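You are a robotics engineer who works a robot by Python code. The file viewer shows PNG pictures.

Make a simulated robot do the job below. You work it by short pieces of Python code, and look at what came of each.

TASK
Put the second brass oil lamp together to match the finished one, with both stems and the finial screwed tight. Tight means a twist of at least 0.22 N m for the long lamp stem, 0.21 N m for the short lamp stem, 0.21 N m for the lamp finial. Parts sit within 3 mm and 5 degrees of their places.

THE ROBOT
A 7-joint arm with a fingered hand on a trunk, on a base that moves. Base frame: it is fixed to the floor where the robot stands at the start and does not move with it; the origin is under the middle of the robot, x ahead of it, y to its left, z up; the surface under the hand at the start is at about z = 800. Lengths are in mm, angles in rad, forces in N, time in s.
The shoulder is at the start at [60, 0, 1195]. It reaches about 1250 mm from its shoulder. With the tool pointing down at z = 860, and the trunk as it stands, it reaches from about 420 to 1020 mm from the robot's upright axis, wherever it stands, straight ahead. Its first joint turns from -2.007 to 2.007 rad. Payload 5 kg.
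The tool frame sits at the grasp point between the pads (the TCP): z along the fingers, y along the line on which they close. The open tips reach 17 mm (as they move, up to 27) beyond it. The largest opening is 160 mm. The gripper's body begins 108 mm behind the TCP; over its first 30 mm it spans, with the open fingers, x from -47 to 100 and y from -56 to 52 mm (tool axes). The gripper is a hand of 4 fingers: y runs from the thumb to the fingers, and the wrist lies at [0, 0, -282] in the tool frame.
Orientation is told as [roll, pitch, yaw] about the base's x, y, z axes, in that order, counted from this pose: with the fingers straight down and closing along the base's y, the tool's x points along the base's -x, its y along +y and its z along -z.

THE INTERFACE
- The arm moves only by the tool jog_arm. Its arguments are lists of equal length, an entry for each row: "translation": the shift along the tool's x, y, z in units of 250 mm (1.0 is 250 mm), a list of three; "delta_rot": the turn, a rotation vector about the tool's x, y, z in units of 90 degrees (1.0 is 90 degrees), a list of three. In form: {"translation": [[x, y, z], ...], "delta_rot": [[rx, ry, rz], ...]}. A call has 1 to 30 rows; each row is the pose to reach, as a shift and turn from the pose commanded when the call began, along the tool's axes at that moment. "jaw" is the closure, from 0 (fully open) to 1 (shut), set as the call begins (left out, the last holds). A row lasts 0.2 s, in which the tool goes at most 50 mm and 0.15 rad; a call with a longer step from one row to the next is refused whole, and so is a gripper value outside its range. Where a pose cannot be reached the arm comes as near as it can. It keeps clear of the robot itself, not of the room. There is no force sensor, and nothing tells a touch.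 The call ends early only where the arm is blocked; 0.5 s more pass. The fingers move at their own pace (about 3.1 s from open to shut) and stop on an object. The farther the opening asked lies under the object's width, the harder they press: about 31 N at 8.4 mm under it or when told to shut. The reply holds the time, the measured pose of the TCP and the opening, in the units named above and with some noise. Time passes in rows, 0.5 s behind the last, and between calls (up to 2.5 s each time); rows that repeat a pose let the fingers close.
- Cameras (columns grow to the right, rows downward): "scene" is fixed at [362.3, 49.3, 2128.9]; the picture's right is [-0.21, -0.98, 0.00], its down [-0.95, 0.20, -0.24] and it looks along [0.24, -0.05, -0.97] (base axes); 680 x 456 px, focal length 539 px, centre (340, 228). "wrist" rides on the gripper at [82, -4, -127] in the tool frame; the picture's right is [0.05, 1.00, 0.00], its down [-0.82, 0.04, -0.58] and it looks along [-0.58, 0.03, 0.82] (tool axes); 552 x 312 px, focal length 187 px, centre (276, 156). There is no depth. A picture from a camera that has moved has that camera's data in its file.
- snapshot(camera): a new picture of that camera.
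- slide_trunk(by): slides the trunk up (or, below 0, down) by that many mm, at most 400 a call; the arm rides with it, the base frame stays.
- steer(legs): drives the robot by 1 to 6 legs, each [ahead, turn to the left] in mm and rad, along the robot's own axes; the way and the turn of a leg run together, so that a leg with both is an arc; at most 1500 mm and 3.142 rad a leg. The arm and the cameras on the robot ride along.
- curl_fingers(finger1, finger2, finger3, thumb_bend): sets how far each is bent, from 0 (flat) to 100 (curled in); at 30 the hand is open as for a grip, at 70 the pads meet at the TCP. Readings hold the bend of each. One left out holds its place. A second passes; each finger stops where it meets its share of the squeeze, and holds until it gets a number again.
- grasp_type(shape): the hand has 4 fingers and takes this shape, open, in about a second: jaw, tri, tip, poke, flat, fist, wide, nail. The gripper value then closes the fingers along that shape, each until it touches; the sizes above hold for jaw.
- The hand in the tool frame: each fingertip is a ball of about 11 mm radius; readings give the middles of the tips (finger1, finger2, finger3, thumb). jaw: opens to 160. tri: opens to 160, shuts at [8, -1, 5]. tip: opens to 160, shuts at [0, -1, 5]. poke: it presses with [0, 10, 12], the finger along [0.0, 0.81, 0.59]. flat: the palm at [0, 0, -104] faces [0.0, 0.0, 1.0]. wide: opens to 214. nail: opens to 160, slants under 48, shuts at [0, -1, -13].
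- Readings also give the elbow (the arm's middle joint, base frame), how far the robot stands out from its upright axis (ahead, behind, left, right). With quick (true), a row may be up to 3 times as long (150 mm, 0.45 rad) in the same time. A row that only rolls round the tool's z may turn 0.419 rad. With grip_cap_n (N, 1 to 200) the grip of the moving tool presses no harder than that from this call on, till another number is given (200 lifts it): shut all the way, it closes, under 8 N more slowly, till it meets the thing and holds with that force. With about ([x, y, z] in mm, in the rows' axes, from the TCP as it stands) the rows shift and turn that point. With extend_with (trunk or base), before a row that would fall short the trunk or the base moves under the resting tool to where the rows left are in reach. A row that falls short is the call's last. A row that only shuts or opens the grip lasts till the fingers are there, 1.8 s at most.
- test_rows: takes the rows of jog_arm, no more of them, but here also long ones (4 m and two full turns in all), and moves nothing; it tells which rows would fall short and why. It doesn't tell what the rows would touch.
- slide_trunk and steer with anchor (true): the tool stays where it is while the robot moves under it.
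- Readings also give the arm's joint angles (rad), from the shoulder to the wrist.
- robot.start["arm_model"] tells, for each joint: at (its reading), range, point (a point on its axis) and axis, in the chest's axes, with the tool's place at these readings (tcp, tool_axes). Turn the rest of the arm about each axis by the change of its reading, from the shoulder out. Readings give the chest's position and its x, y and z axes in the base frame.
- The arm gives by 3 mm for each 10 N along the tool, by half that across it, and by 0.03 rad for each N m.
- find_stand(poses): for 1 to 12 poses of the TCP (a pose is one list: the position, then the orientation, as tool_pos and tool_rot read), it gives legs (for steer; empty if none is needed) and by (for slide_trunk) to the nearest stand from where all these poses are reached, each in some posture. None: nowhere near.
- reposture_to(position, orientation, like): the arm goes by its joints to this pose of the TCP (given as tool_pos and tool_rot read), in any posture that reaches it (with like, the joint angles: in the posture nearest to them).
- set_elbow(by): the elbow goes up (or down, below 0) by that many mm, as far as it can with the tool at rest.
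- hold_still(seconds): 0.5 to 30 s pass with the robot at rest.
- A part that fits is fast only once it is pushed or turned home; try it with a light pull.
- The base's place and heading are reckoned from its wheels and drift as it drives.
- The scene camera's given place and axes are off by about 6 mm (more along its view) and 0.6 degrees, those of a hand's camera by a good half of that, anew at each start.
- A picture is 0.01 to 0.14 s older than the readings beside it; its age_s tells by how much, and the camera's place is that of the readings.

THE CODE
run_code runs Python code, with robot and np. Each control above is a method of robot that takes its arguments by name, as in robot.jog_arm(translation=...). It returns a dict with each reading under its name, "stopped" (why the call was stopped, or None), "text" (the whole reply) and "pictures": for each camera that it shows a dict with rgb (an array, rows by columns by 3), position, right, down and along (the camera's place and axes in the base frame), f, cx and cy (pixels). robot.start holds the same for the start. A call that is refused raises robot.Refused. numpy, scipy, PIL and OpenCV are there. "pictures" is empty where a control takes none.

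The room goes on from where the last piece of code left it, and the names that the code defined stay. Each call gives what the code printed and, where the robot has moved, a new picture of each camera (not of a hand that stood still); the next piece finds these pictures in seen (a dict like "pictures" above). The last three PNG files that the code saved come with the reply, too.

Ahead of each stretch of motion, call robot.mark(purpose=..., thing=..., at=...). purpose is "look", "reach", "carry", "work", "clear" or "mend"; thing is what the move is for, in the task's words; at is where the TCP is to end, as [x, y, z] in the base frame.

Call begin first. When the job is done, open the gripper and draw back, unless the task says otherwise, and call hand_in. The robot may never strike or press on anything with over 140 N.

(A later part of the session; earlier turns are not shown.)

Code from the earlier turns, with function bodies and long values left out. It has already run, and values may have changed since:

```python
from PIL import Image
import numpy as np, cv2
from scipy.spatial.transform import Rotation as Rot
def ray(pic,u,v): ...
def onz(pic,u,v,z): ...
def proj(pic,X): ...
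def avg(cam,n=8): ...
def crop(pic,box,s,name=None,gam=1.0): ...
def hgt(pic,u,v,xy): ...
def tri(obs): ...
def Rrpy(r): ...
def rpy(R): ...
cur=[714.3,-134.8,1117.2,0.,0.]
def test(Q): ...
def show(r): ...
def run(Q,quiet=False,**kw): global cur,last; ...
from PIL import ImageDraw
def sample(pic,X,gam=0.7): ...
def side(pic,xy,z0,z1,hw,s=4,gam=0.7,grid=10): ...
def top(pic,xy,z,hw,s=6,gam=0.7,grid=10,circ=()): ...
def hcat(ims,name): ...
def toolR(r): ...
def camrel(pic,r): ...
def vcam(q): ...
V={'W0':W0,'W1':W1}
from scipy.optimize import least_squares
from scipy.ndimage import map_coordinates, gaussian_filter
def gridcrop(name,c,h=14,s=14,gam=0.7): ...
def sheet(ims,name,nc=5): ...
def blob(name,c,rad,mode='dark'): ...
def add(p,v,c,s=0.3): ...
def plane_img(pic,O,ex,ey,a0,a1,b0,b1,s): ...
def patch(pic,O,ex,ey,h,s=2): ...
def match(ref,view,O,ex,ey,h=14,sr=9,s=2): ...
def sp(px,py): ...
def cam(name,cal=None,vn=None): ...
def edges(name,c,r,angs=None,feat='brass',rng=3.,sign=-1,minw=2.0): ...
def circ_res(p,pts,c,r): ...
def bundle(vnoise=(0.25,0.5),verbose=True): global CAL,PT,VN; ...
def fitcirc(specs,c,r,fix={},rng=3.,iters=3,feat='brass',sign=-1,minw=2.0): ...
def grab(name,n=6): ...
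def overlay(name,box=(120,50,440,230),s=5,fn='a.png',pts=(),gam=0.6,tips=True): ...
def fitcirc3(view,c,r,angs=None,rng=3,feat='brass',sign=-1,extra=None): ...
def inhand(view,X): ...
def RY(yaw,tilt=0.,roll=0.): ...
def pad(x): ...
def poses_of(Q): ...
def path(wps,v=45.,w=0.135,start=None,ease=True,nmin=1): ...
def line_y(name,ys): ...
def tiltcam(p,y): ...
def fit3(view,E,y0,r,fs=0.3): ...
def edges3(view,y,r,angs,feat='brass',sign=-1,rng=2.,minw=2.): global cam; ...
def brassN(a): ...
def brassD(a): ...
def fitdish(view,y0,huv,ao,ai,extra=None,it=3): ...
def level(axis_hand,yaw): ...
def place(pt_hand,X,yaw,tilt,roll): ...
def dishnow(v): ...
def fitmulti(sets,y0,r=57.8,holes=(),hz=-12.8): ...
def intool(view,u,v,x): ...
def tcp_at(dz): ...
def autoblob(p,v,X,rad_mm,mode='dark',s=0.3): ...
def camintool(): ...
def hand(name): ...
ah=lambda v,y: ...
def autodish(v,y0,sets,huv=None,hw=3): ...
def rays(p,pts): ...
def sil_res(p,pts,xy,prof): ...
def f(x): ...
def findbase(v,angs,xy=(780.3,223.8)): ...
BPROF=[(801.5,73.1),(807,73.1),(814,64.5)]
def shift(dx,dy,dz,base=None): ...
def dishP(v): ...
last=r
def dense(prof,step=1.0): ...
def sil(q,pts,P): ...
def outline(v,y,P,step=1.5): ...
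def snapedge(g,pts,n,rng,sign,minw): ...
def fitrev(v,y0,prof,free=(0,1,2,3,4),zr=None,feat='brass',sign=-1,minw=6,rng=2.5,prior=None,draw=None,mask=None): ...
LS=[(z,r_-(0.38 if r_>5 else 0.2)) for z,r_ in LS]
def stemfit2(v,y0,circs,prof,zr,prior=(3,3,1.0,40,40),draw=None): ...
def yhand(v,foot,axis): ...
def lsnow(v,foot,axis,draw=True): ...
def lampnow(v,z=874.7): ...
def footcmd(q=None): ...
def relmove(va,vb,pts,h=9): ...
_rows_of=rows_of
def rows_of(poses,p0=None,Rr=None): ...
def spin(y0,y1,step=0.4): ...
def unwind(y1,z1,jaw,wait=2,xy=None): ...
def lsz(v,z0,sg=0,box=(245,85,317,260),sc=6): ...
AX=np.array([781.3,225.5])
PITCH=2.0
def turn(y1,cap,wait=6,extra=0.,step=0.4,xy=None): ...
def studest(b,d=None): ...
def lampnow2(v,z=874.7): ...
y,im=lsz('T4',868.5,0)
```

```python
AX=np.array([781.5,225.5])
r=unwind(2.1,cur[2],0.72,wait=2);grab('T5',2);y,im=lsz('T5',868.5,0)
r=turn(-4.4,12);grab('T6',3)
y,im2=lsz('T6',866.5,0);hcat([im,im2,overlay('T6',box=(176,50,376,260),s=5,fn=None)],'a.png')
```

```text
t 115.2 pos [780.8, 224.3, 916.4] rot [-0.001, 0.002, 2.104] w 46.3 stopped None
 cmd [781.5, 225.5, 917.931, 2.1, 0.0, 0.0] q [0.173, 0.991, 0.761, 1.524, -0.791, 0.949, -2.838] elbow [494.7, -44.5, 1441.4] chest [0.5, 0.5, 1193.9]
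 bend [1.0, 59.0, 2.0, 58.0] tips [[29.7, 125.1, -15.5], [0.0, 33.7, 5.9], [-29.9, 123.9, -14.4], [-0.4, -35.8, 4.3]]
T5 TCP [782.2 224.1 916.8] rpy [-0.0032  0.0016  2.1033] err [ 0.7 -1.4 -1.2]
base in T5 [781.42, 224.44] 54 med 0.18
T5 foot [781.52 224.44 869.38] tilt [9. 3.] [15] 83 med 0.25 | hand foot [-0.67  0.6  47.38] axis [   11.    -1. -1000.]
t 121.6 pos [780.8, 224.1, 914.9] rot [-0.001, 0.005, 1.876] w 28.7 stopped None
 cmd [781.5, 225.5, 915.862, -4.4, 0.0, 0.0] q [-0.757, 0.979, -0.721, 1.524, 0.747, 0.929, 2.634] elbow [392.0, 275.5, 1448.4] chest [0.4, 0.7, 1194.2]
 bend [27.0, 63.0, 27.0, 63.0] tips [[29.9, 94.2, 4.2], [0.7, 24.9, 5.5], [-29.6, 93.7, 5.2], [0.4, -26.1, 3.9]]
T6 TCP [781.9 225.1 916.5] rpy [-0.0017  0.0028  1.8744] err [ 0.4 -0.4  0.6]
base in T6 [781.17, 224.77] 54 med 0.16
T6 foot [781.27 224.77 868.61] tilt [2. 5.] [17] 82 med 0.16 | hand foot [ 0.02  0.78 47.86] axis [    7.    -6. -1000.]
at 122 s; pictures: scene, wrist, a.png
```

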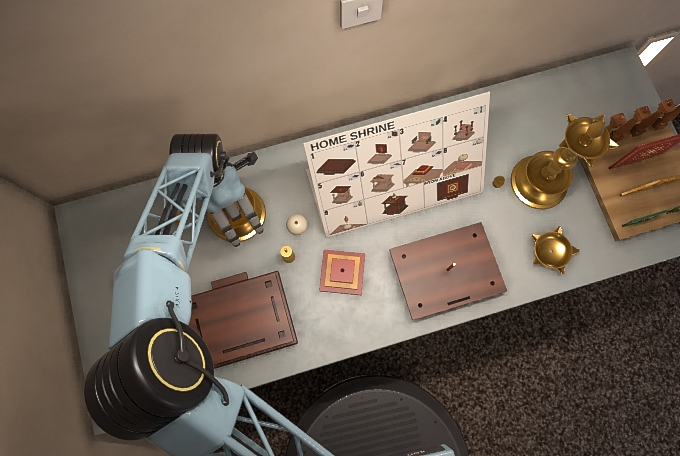

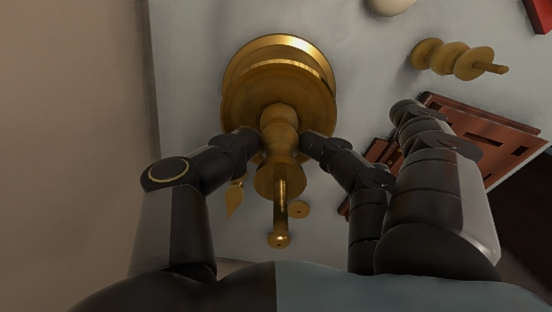

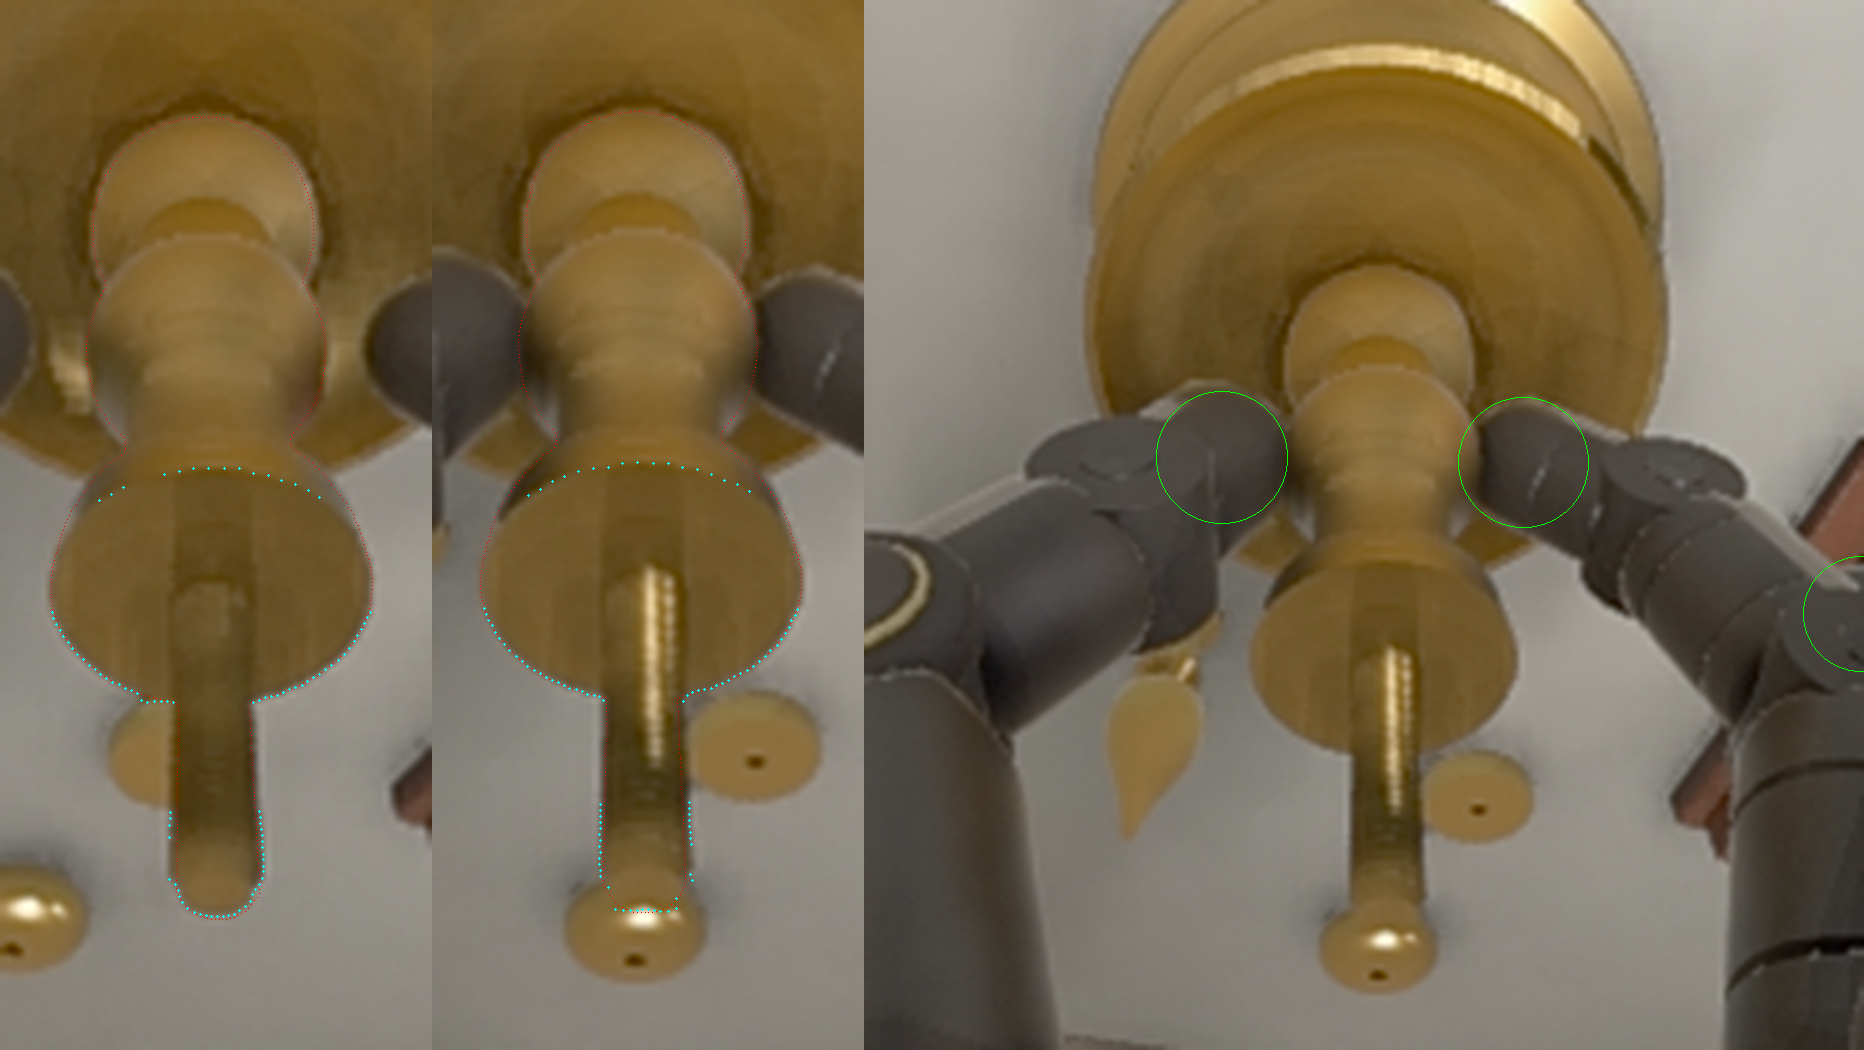

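```python
def dishz(v,z=874.7,verbose=False):
    az=np.degrees(V[v]['cmd'][3]);p=cam(v);x=np.r_[findbase_q(v),z]
    for it in range(3):
        Eo=edges(v,x,57.8,np.r_[np.arange(62,100,1.5),np.arange(-100,-62,1.5)]+az,'brass',2.0,-1,4)
        Eb=edges(v,(x[0],x[1],x[2]-68),73.1,np.arange(105,256,2)+az,'brass',2.5,-1,4)
        def f(y):return np.r_[circ_res(p,Eo,y[:3]+(y[3],y[4],0),57.8),sil_res(p,Eb,y[:2],[(z_+y[2]-874.7,r_) for z_,r_ in BPROF]),(y[3]-0.9)*2,(y[4]+0.2)*2]
        s=least_squares(f,np.r_[x,0.9,-0.2],loss='cauchy',f_scale=0.2);x=s.x[:3]
    return x
def findbase_q(v):
    az=np.degrees(V[v]['cmd'][3]);E=edges(v,(781,224.3,806),72.8,np.arange(100,261,3)+az,'brass',4.0,-1,3.0)
    return least_squares(lambda x:sil_res(cam(v),E,x,BPROF),(781,224.3),loss='cauchy',f_scale=0.3).x
import io,contextlib
def lsrel(v,z0):
    x=dishz(v)
    with contextlib.redirect_stdout(io.StringIO()):
        cs=[(93.5,16.7,np.arange(140,221,5),'lum',0)];zr=[(93,94,'lum',0,lambda p,n:(n[:,1]>0.25)),(120,130,'lum',0,None)]
        y=stemfit2(v,np.r_[x[:2],z0,0,0],cs,LS,zr,prior=(0.01,0.01,30,100,100));y2=stemfit2(v,np.r_[x[:2],z0,0,0],cs,LS,zr,prior=(0.01,0.01,30,.01,.01))
    print(v,'lamp',np.round(x,2).tolist(),'stem foot rel. free tilt %.2f  upright %.2f'%(y[2]-x[2]+874.7,y2[2]-x[2]+874.7),y[3:])
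for v,z in(('R6',873),('T1',872),('T2',870.5),('T3',870.5),('T4',868.5),('T5',869),('T6',868)):lsrel(v,z)
```

```text
R6 lamp [781.11, 224.69, 875.55] stem foot rel. free tilt 872.40  upright 871.55 [5.6 5.8]
T1 lamp [780.67, 223.05, 873.8] stem foot rel. free tilt 872.89  upright 871.60 [-11.2  -4.6]
T2 lamp [782.64, 224.54, 874.85] stem foot rel. free tilt 870.45  upright 869.78 [5.8 2.4]
T3 lamp [780.7, 224.37, 873.34] stem foot rel. free tilt 872.34  upright 871.77 [4.7 5.5]
T4 lamp [781.52, 224.58, 873.67] stem foot rel. free tilt 869.47  upright 868.86 [ 8.3 -0. ]
T5 lamp [781.41, 224.63, 874.19] stem foot rel. free tilt 869.78  upright 868.96 [10.4  3.5]
T6 lamp [781.21, 224.85, 875.06] stem foot rel. free tilt 868.23  upright 867.84 [3.  5.4]
at 122 s; pictures: none, as the robot has not moved
```

```python
PITCH=1.5;AX=np.array([781.2,225.5])
r=unwind(2.1,cur[2]+1,0.72,wait=2);grab('T7',2);lsrel('T7',868)
r=turn(-4.4,12,wait=5);grab('T8',3);lsrel('T8',866.5)
hcat([overlay(k,box=(196,20,356,250),s=5,fn=None,tips=False) for k in('T6','T8')],'a.png')
```

```text
t 127.3 pos [779.8, 223.4, 915.6] rot [0.001, 0.002, 2.103] w 44.7 stopped None
 cmd [781.2, 225.5, 916.862, 2.1, 0.0, 0.0] q [0.171, 0.995, 0.757, 1.524, -0.791, 0.951, -2.838] elbow [493.8, -45.6, 1442.0] chest [1.0, 0.2, 1194.9]
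 bend [1.0, 58.0, 3.0, 58.0] tips [[29.8, 125.0, -15.0], [0.2, 32.4, 6.1], [-29.9, 121.6, -12.6], [-0.4, -34.9, 4.3]]
T7 TCP [781.  225.  915.7] rpy [0.0018 0.0022 2.1031] err [-0.2 -0.5 -1.1]
T7 lamp [781.21, 224.14, 873.72] stem foot rel. free tilt 868.23  upright 867.48 [6.6 6.9]
t 133.5 pos [779.7, 224.8, 915.2] rot [-0.002, -0.006, 1.883] w 29.7 stopped None
 cmd [781.2, 225.5, 915.31, -4.4, 0.0, 0.0] q [-0.754, 0.977, -0.717, 1.527, 0.756, 0.927, 2.616] elbow [393.9, 274.2, 1441.0] chest [0.9, 0.6, 1194.5]
 bend [26.0, 63.0, 26.0, 63.0] tips [[30.2, 94.6, 5.0], [1.1, 23.7, 6.7], [-29.8, 94.5, 4.5], [0.6, -27.1, 3.9]]
T8 TCP [781.2 224.4 914.2] rpy [-0.0008 -0.0043  1.8838] err [-0.  -1.1 -1.2]
T8 lamp [781.23, 224.46, 873.49] stem foot rel. free tilt 866.86  upright 866.22 [8.4 4.5]
at 133 s; pictures: scene, wrist, a.png
```

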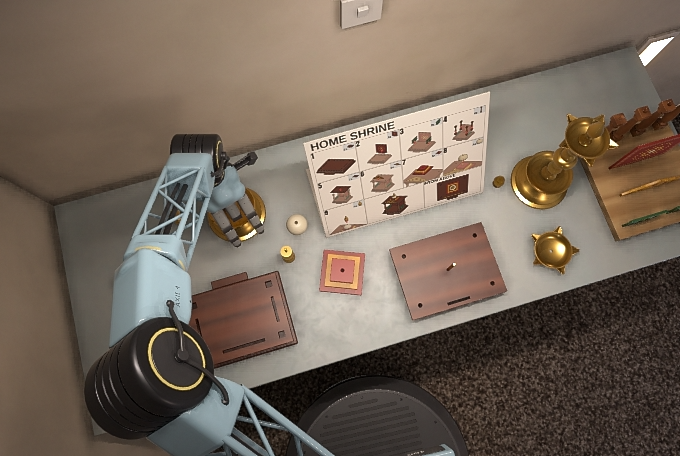

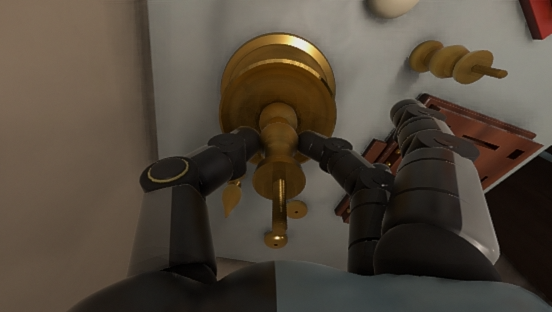

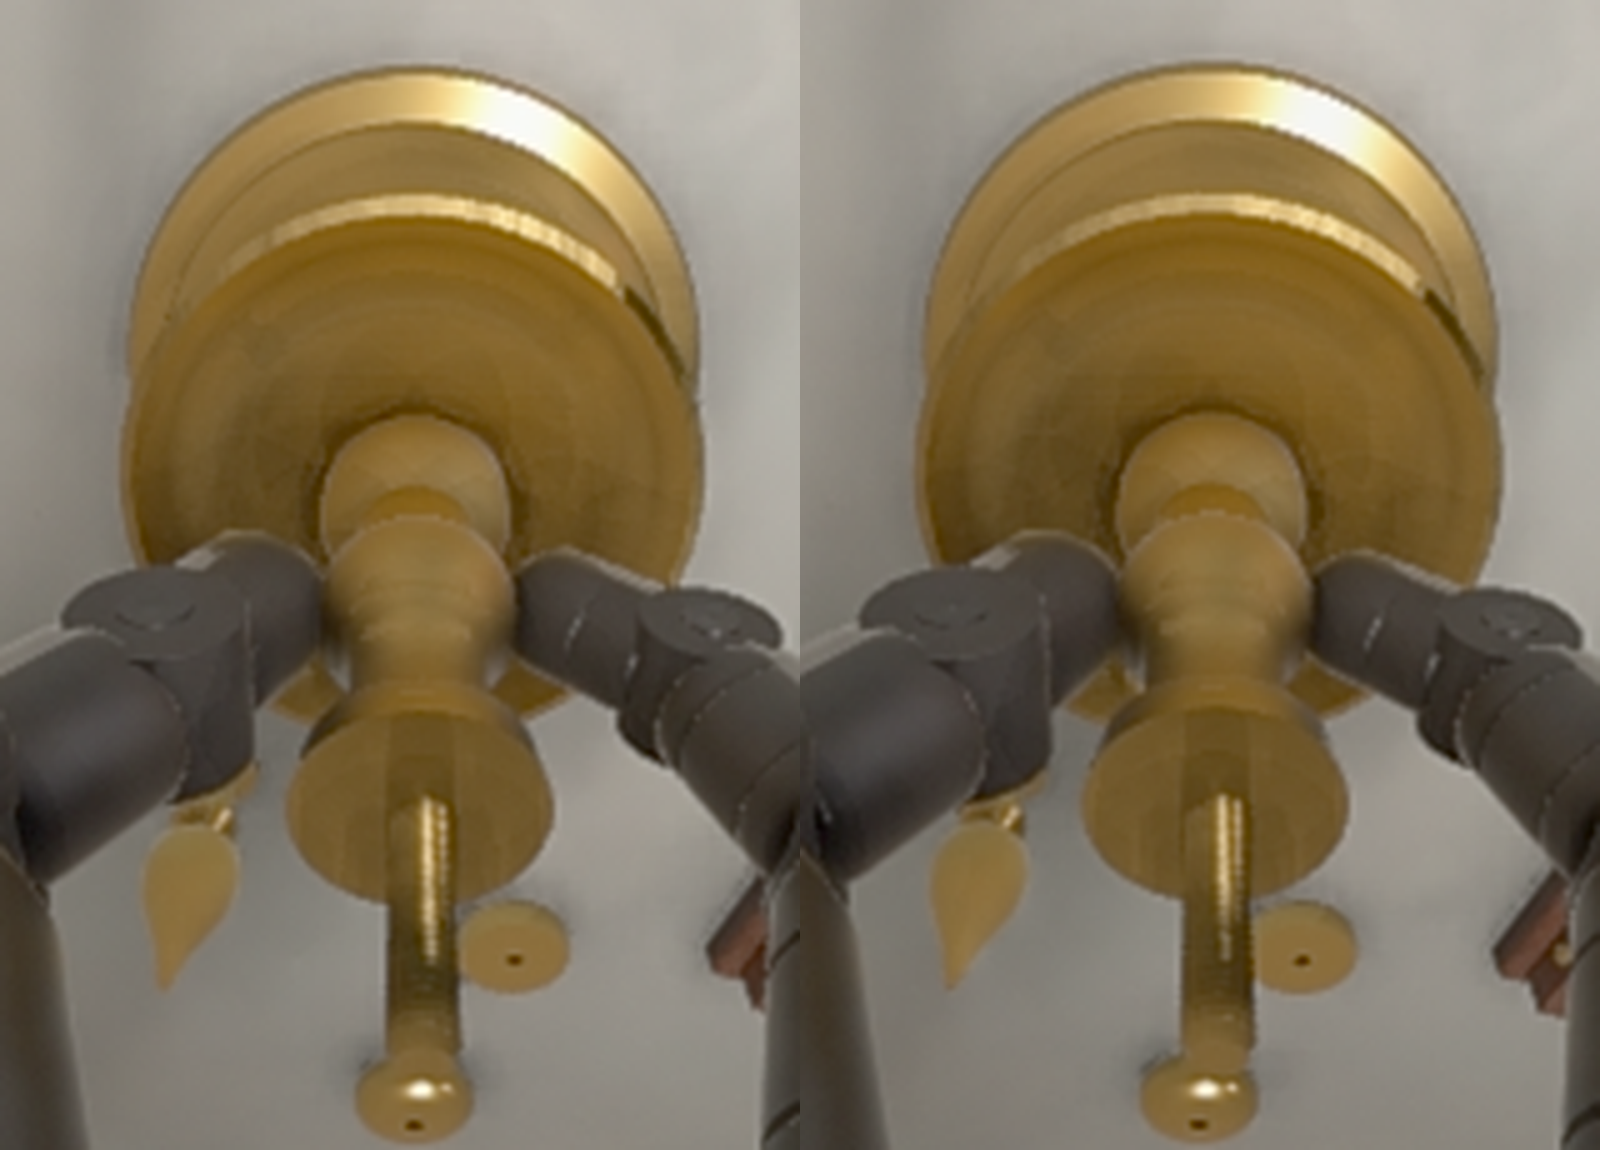

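```python
r=unwind(2.1,cur[2]+0.3,0.72,wait=2);grab('T9',2);lsrel('T9',866.8)
r=turn(-4.4,12,wait=5);grab('T10',3);lsrel('T10',865.5)
hcat([overlay(k,box=(196,20,356,250),s=5,fn=None,tips=False) for k in('T8','T10')],'a.png')
```

```text
t 138.9 pos [782.5, 226.3, 914.7] rot [0.002, 0.003, 2.108] w 44.9 stopped None
 cmd [781.2, 225.5, 915.61, 2.1, 0.0, 0.0] q [0.168, 0.993, 0.754, 1.522, -0.789, 0.949, -2.841] elbow [494.6, -41.8, 1440.8] chest [0.2, -0.3, 1195.8]
 bend [2.0, 59.0, 2.0, 59.0] tips [[29.7, 122.1, -12.5], [0.0, 32.6, 6.6], [-29.9, 124.9, -15.0], [-0.4, -35.7, 3.9]]
T9 TCP [782.  225.4 915. ] rpy [0.0003 0.0059 2.1063] err [ 0.8 -0.1 -0.6]
T9 lamp [781.51, 225.27, 873.29] stem foot rel. free tilt 867.15  upright 866.63 [6.  3.1]
t 144.9 pos [779.5, 228.0, 913.0] rot [-0.002, -0.001, 1.881] w 28.7 stopped None
 cmd [781.2, 225.5, 914.058, -4.4, 0.0, 0.0] q [-0.759, 0.981, -0.719, 1.524, 0.754, 0.93, 2.623] elbow [392.2, 278.4, 1446.6] chest [-0.1, 1.2, 1195.7]
 bend [27.0, 63.0, 27.0, 63.0] tips [[29.8, 94.8, 5.3], [0.2, 24.2, 6.3], [-30.4, 95.0, 3.5], [0.6, -26.3, 4.0]]
T10 TCP [780.4 227.7 912.8] rpy [0.0002 0.0006 1.882 ] err [-0.8  2.2 -1.3]
T10 lamp [781.43, 223.66, 873.16] stem foot rel. free tilt 867.13  upright 866.84 [0.3 6.9]
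at 145 s; pictures: scene, wrist, a.png
```

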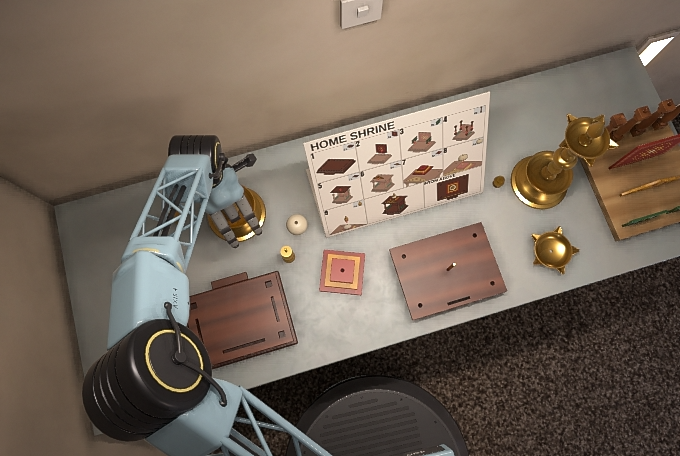

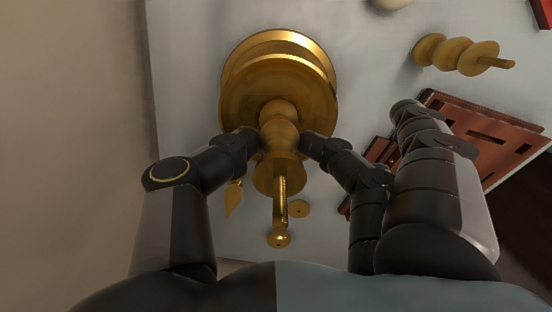

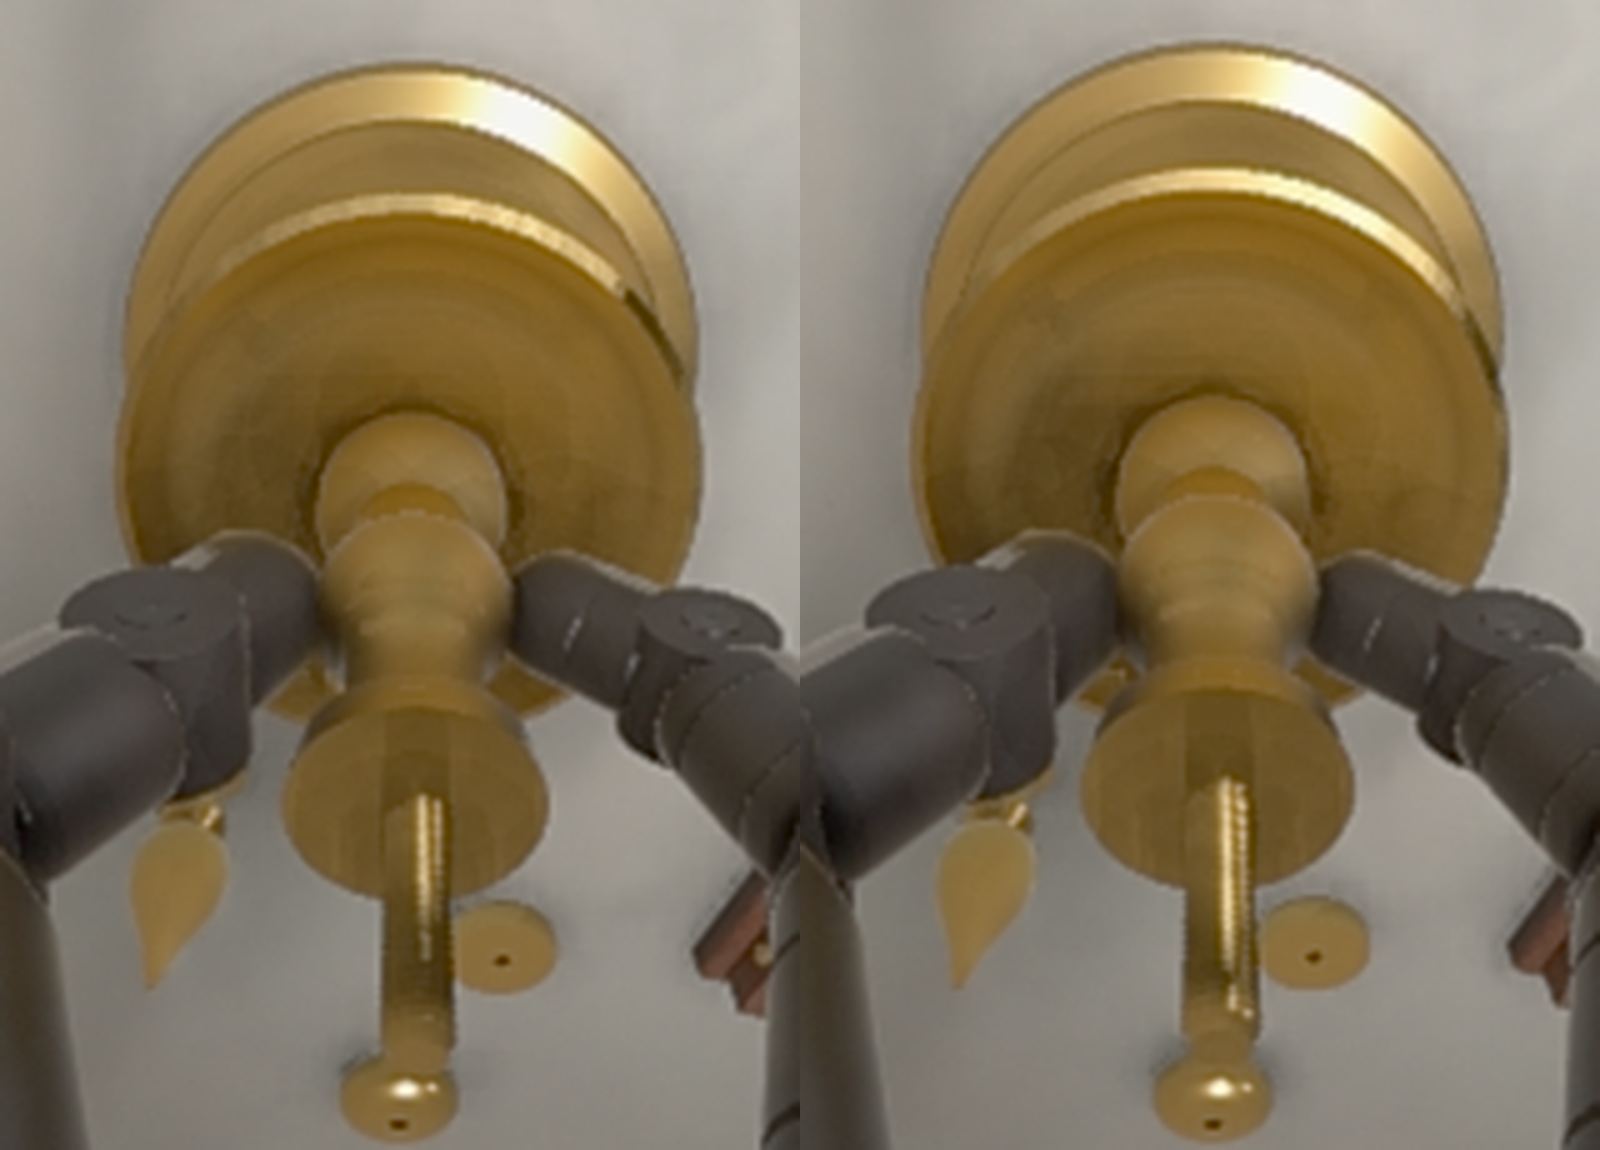

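```python
V['T10']=dict(V['T10'],rgb=avg('wrist',16)['rgb'])
def polar(v,xy,prof,a0,a1,s=4):
    P=np.array(prof,float);L=np.r_[0,np.cumsum(np.hypot(*np.diff(P,axis=0).T))];t=np.arange(0,L[-1],1/s)
    z=np.interp(t,L,P[:,0]);r_=np.interp(t,L,P[:,1]);a=np.radians(np.arange(a0,a1,0.25))
    X=np.stack([xy[0]+r_[:,None]*np.cos(a),xy[1]+r_[:,None]*np.sin(a),z[:,None]+0*a],-1)
    uv=proj(cam(v),X).astype(np.float32);g=cv2.remap(V[v]['rgb'].mean(2).astype(np.float32),uv[...,0],uv[...,1],cv2.INTER_CUBIC)
    g=np.log(np.maximum(g,5));return g-gaussian_filter(g,(0,30))
def hp_img(g,k=900):return Image.fromarray(np.clip(128+g*k,0,255).astype(np.uint8)).convert('RGB')
ims=[]
for v in('T6','T8','T9','T10'):
    x=dishz(v);dz=x[2]-874.7
    ims.append(hp_img(np.r_[polar(v,x,[(808+dz,72),(814+dz,64),(826+dz,48)],200,380),polar(v,x[:2]+(0.9,-0.2),[(874.7+dz,57.5),(874.7+dz,55),(864+dz,44),(863.5+dz,20)],200,380)]))
sheet(ims,'a.png',2)
hcat([side(cam('W1'),(703,-551.5),850,970,65,6),crop(V['T10'],(220,25,340,150),8,None,.7)],'b.png')
V['S9']=avg('scene',4);findbase('S9',np.arange(130,300,3));findbase('S8',np.arange(130,300,3))
```

```text
base in S9 [781.74, 224.6] 45 med 0.66
base in S8 [782.83, 224.61] 47 med 0.39
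at 145 s; pictures: a.png, b.png
```

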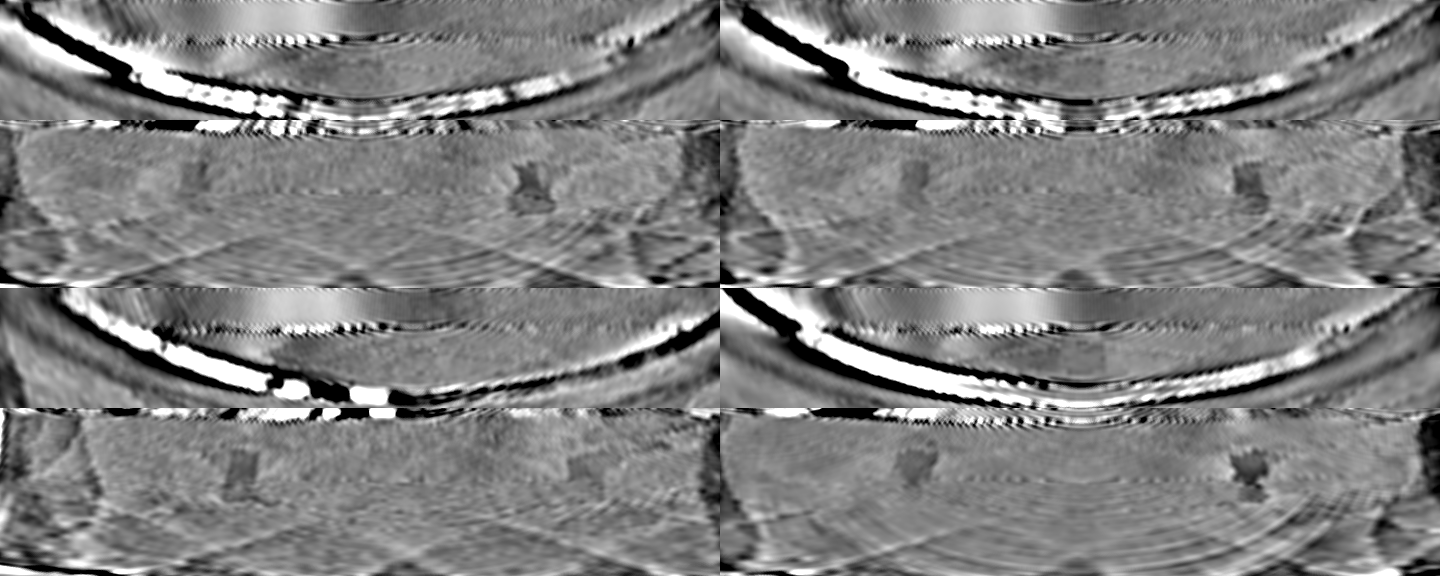

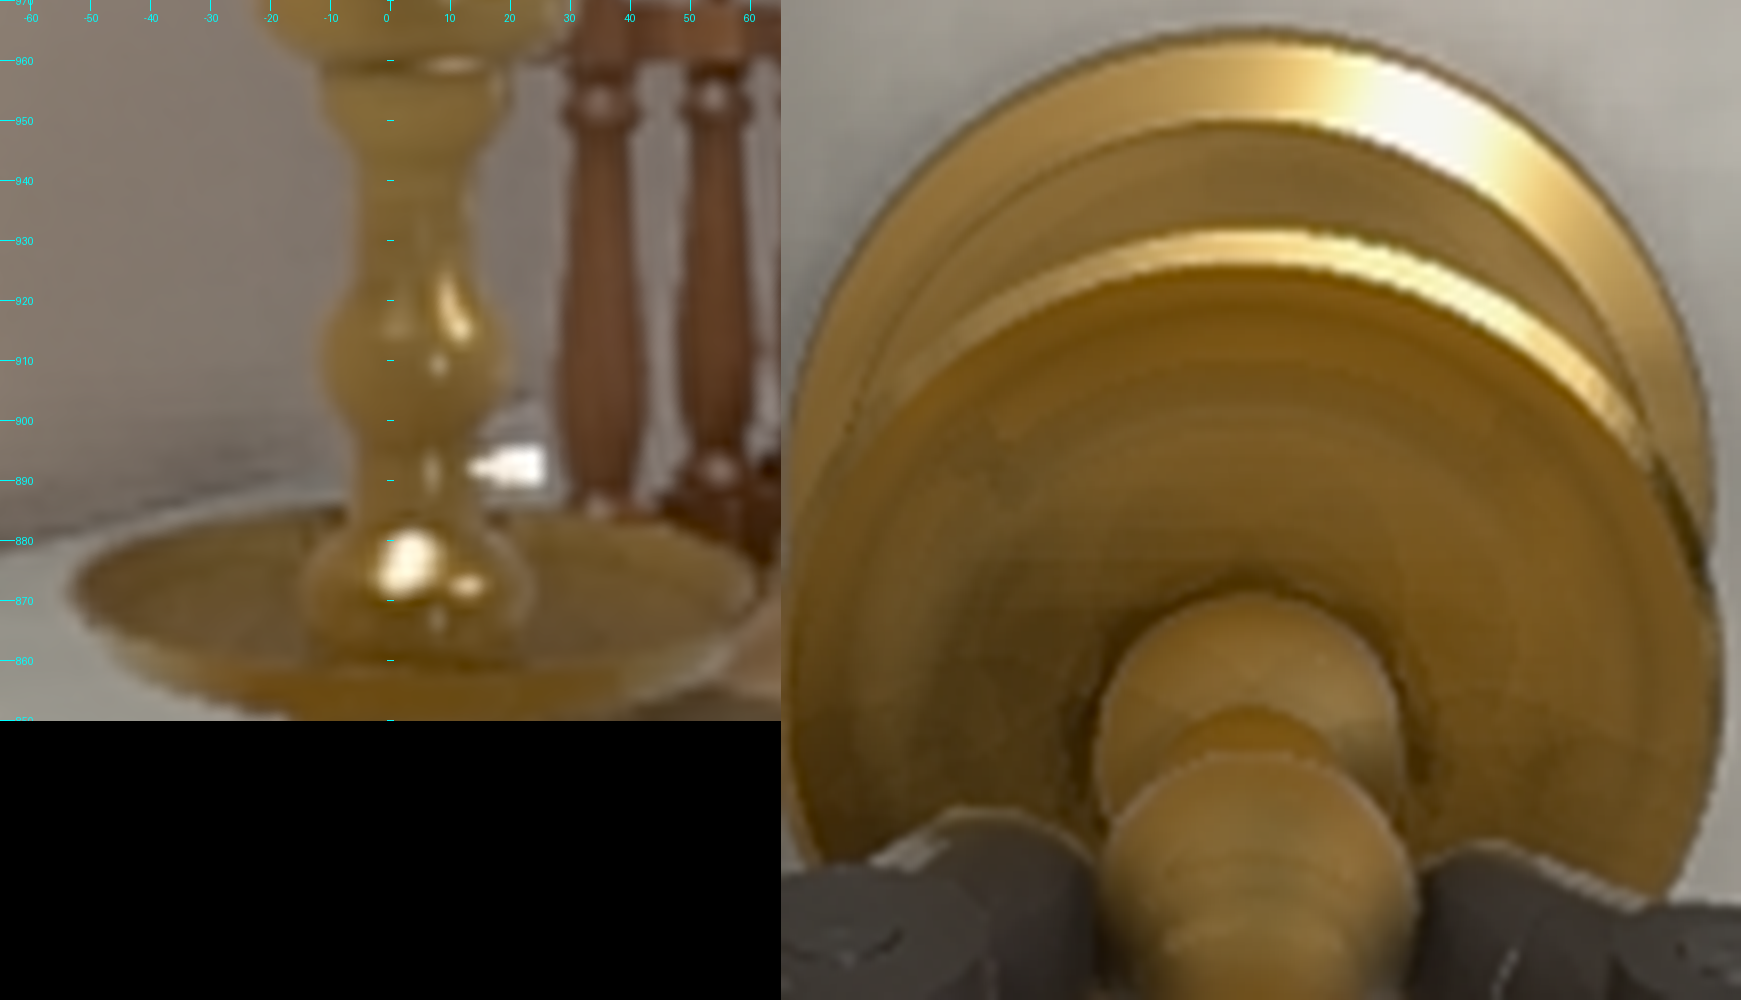

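```python
def handmask(v):
    a=V[v]['rgb'];g=a.mean(2);sat=(a.max(2)-a.min(2))/(a.max(2)+1)
    m=np.zeros(g.shape,np.uint8)
    cv2.fillPoly(m,[np.array([(55,312),(110,255),(112,160),(135,115),(265,118),(300,120),(385,135),(385,92),(440,95),(500,105),(515,160),(512,275),(552,295),(552,312)])],1)
    cv2.fillPoly(m,[np.array([(225,185),(265,160),(305,160),(338,190),(338,255),(225,255)])],0)
    return m
def relpose(va,vb,zt=815,excl=((276,100,80),),draw=None):
    def prep(v):
        g=np.log(np.maximum(V[v]['rgb'].mean(2),4));g=gaussian_filter(g,0.8)-gaussian_filter(g,5);return g.astype(np.float32)
    A_,B_=prep(va),prep(vb);m=1-handmask(va)
    for x,y_,r_ in excl:cv2.circle(m,(x,y_),r_,0,-1)
    cv2.rectangle(m,(266,150),(294,236),0,-1)
    m=cv2.erode(m,np.ones((9,9),np.uint8));m[:7]=0;m[-7:]=0;m[:,:7]=0;m[:,-7:]=0
    c=cam(va);pts=cv2.goodFeaturesToTrack(A_,150,0.01,7,mask=m,blockSize=5)[:,0]
    X=np.array([onz(c,u,v,zt) for u,v in pts]);ok=(X[:,0]>380)&(X[:,0]<950)&(np.abs(X[:,1])<660)&np.array([ray(c,u,v)[2]<-.2 for u,v in pts])
    pts,X=pts[ok],X[ok];u8=lambda g:np.clip(128+g*500,0,255).astype(np.uint8)
    S=3;up=lambda g:u8(cv2.resize(g,None,fx=S,fy=S,interpolation=cv2.INTER_CUBIC))
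    p0=((pts+.5)*S-.5).astype(np.float32);p1,st,er=cv2.calcOpticalFlowPyrLK(up(A_),up(B_),p0,None,winSize=(27,27),maxLevel=3,criteria=(3,50,0.001))
    p1=(p1+.5)/S-.5;ok=st[:,0]==1;pts,X,p1=pts[ok],X[ok],p1[ok];tp,R=hand(va)
    def f(x):
        Rr=Rot.from_rotvec(x[3:]*1e-3).as_matrix();q=dict(c);q['position']=tp+x[:3]+Rr@(c['position']-tp)
        for k in('right','down','along'):q[k]=Rr@c[k]
        return np.r_[(proj(q,X)-p1).ravel(),x*0.002]
    s=least_squares(f,np.zeros(6),loss='cauchy',f_scale=0.1);sd=np.sqrt(np.diag(np.linalg.inv(s.jac.T@s.jac)))*0.1
    with np.printoptions(precision=2):print(va,'->',vb,'hand moved mm',s.x[:3],'mrad',s.x[3:],'sd',sd,'n',len(X),'med %.2f'%np.median(np.abs(s.fun[:-6])))
    if draw:
        im=crop(V[va],(0,0,552,312),3,None,.7);dr=ImageDraw.Draw(im);rs=np.hypot(*s.fun[:-6].reshape(-1,2).T)
        for p_,e in zip(pts,rs):x_,y_=(p_+.5)*3;dr.ellipse([x_-3,y_-3,x_+3,y_+3],fill=(0,255,0) if e<.3 else (255,0,0))
        im.save(draw)
    return s.x
r=run([cur]*3,jaw=0.72);grab('T11',10)
relpose('T10','T11',draw='a.png');relpose('T6','T8');relpose('T4','T8');relpose('T8','T10');lsrel('T11',867)
```

```text
t 146.9 pos [780.0, 223.9, 913.5] rot [0.004, 0.002, 1.883] w 45.6 stopped None
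 cmd [781.2, 225.5, 914.058, -4.4, 0.0, 0.0] q [-0.757, 0.981, -0.721, 1.524, 0.75, 0.932, 2.623] elbow [392.9, 273.2, 1445.0] chest [-0.2, 0.7, 1195.7]
 bend [1.0, 59.0, 2.0, 59.0] tips [[30.2, 124.5, -14.6], [0.2, 32.4, 5.9], [-30.1, 123.5, -14.4], [-0.1, -35.2, 4.6]]
T11 TCP [780.  224.5 914.9] rpy [ 0.0014 -0.0003  1.8842] err [-1.2 -1.   0.9]
T10 -> T11 hand moved mm [ 1.48 -2.99  2.63] mrad [-8.5  -1.26  0.58] sd [0.19 0.21 0.32 0.93 0.87 0.53] n 26 med 0.37
T6 -> T8 hand moved mm [-0.77 -0.41 -2.  ] mrad [ 5.99  5.27 18.35] sd [0.16 0.29 0.18 1.3  0.63 0.67] n 29 med 0.12
T4 -> T8 hand moved mm [ 1.94 -0.48 -3.43] mrad [ 2.8  -0.88  3.25] sd [0.22 0.22 0.34 1.1  0.84 0.54] n 24 med 0.25
T8 -> T10 hand moved mm [-0.76  3.9  -1.65] mrad [ -0.67   0.12 -17.68] sd [0.14 0.17 0.18 0.74 0.66 0.48] n 29 med 0.32
T11 lamp [780.7, 224.27, 874.46] stem foot rel. free tilt 867.51  upright 866.71 [10.7  2.4]
at 147 s; pictures: scene, wrist, a.png
```

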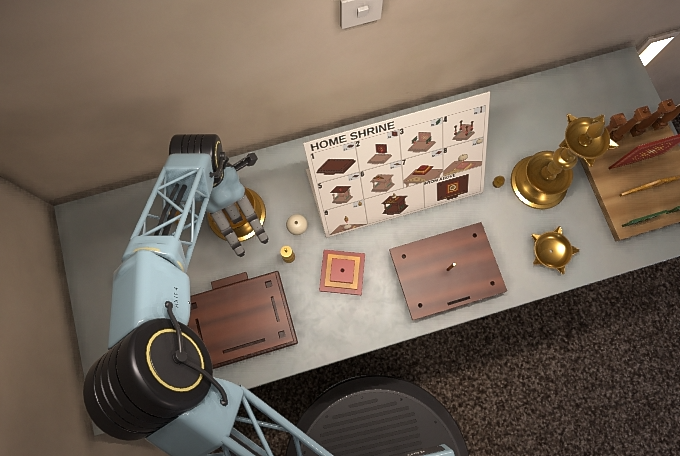

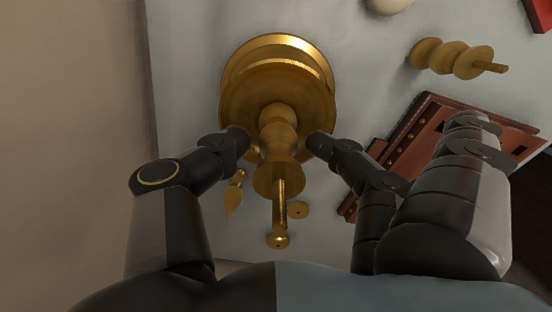

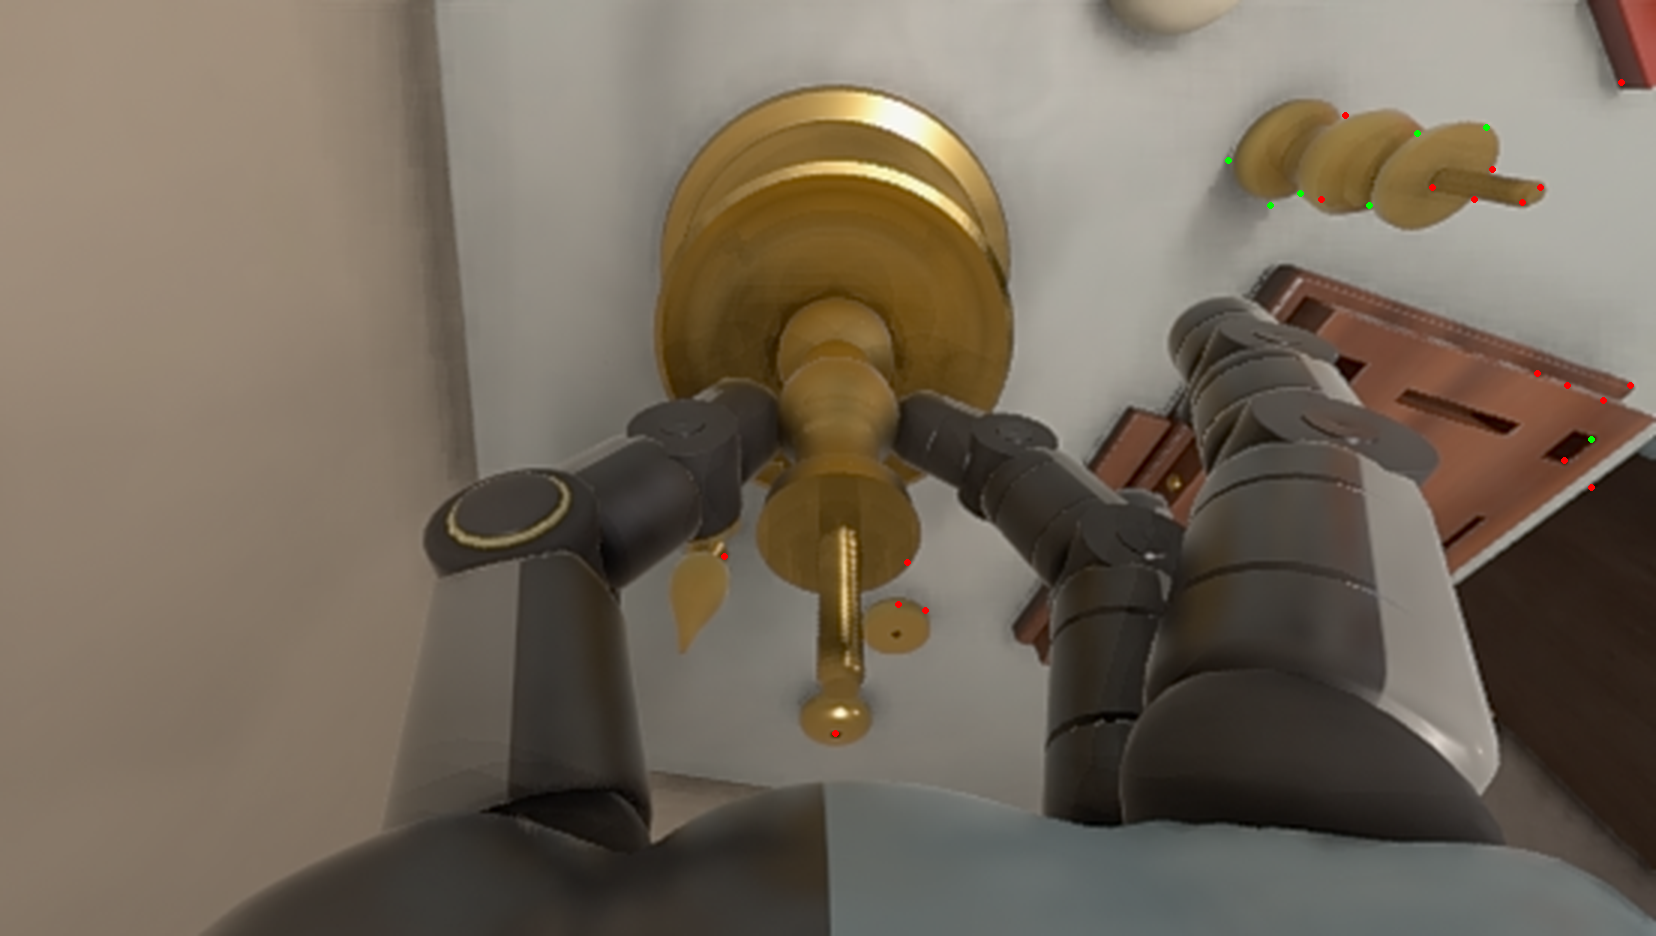

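```python
import inspect
print(LS)
v=grab('U0',4)
from PIL import Image
Image.fromarray(np.clip(v['rgb'],0,255).astype(np.uint8)).resize((1104,624),Image.BICUBIC).save('u0.png')
s=avg('scene',4);V['S10']=s
Image.fromarray(np.clip(s['rgb'],0,255).astype(np.uint8)).resize((1360,912),Image.BICUBIC).save('s10.png')
```

```text
[(0, 18.32), (3, 18.62), (8, 18.32), (11, 16.12), (15, 11.62), (17, 10.12), (30, 10.12), (33, 12.12), (37, 14.92), (41, 16.220000000000002), (45, 16.62), (49, 16.02), (53, 14.12), (56, 11.62), (58, 10.12), (77, 10.12), (80, 11.92), (85, 15.12), (89, 16.32), (93.5, 16.62), (93.6, 3.3), (127, 3.3), (128, 2.5999999999999996)]
U0 TCP [780.  224.5 914.9] rpy [ 0.0014 -0.0003  1.8842] err [-1.2 -1.   0.9]
at 147 s; pictures: u0.png, s10.png
```

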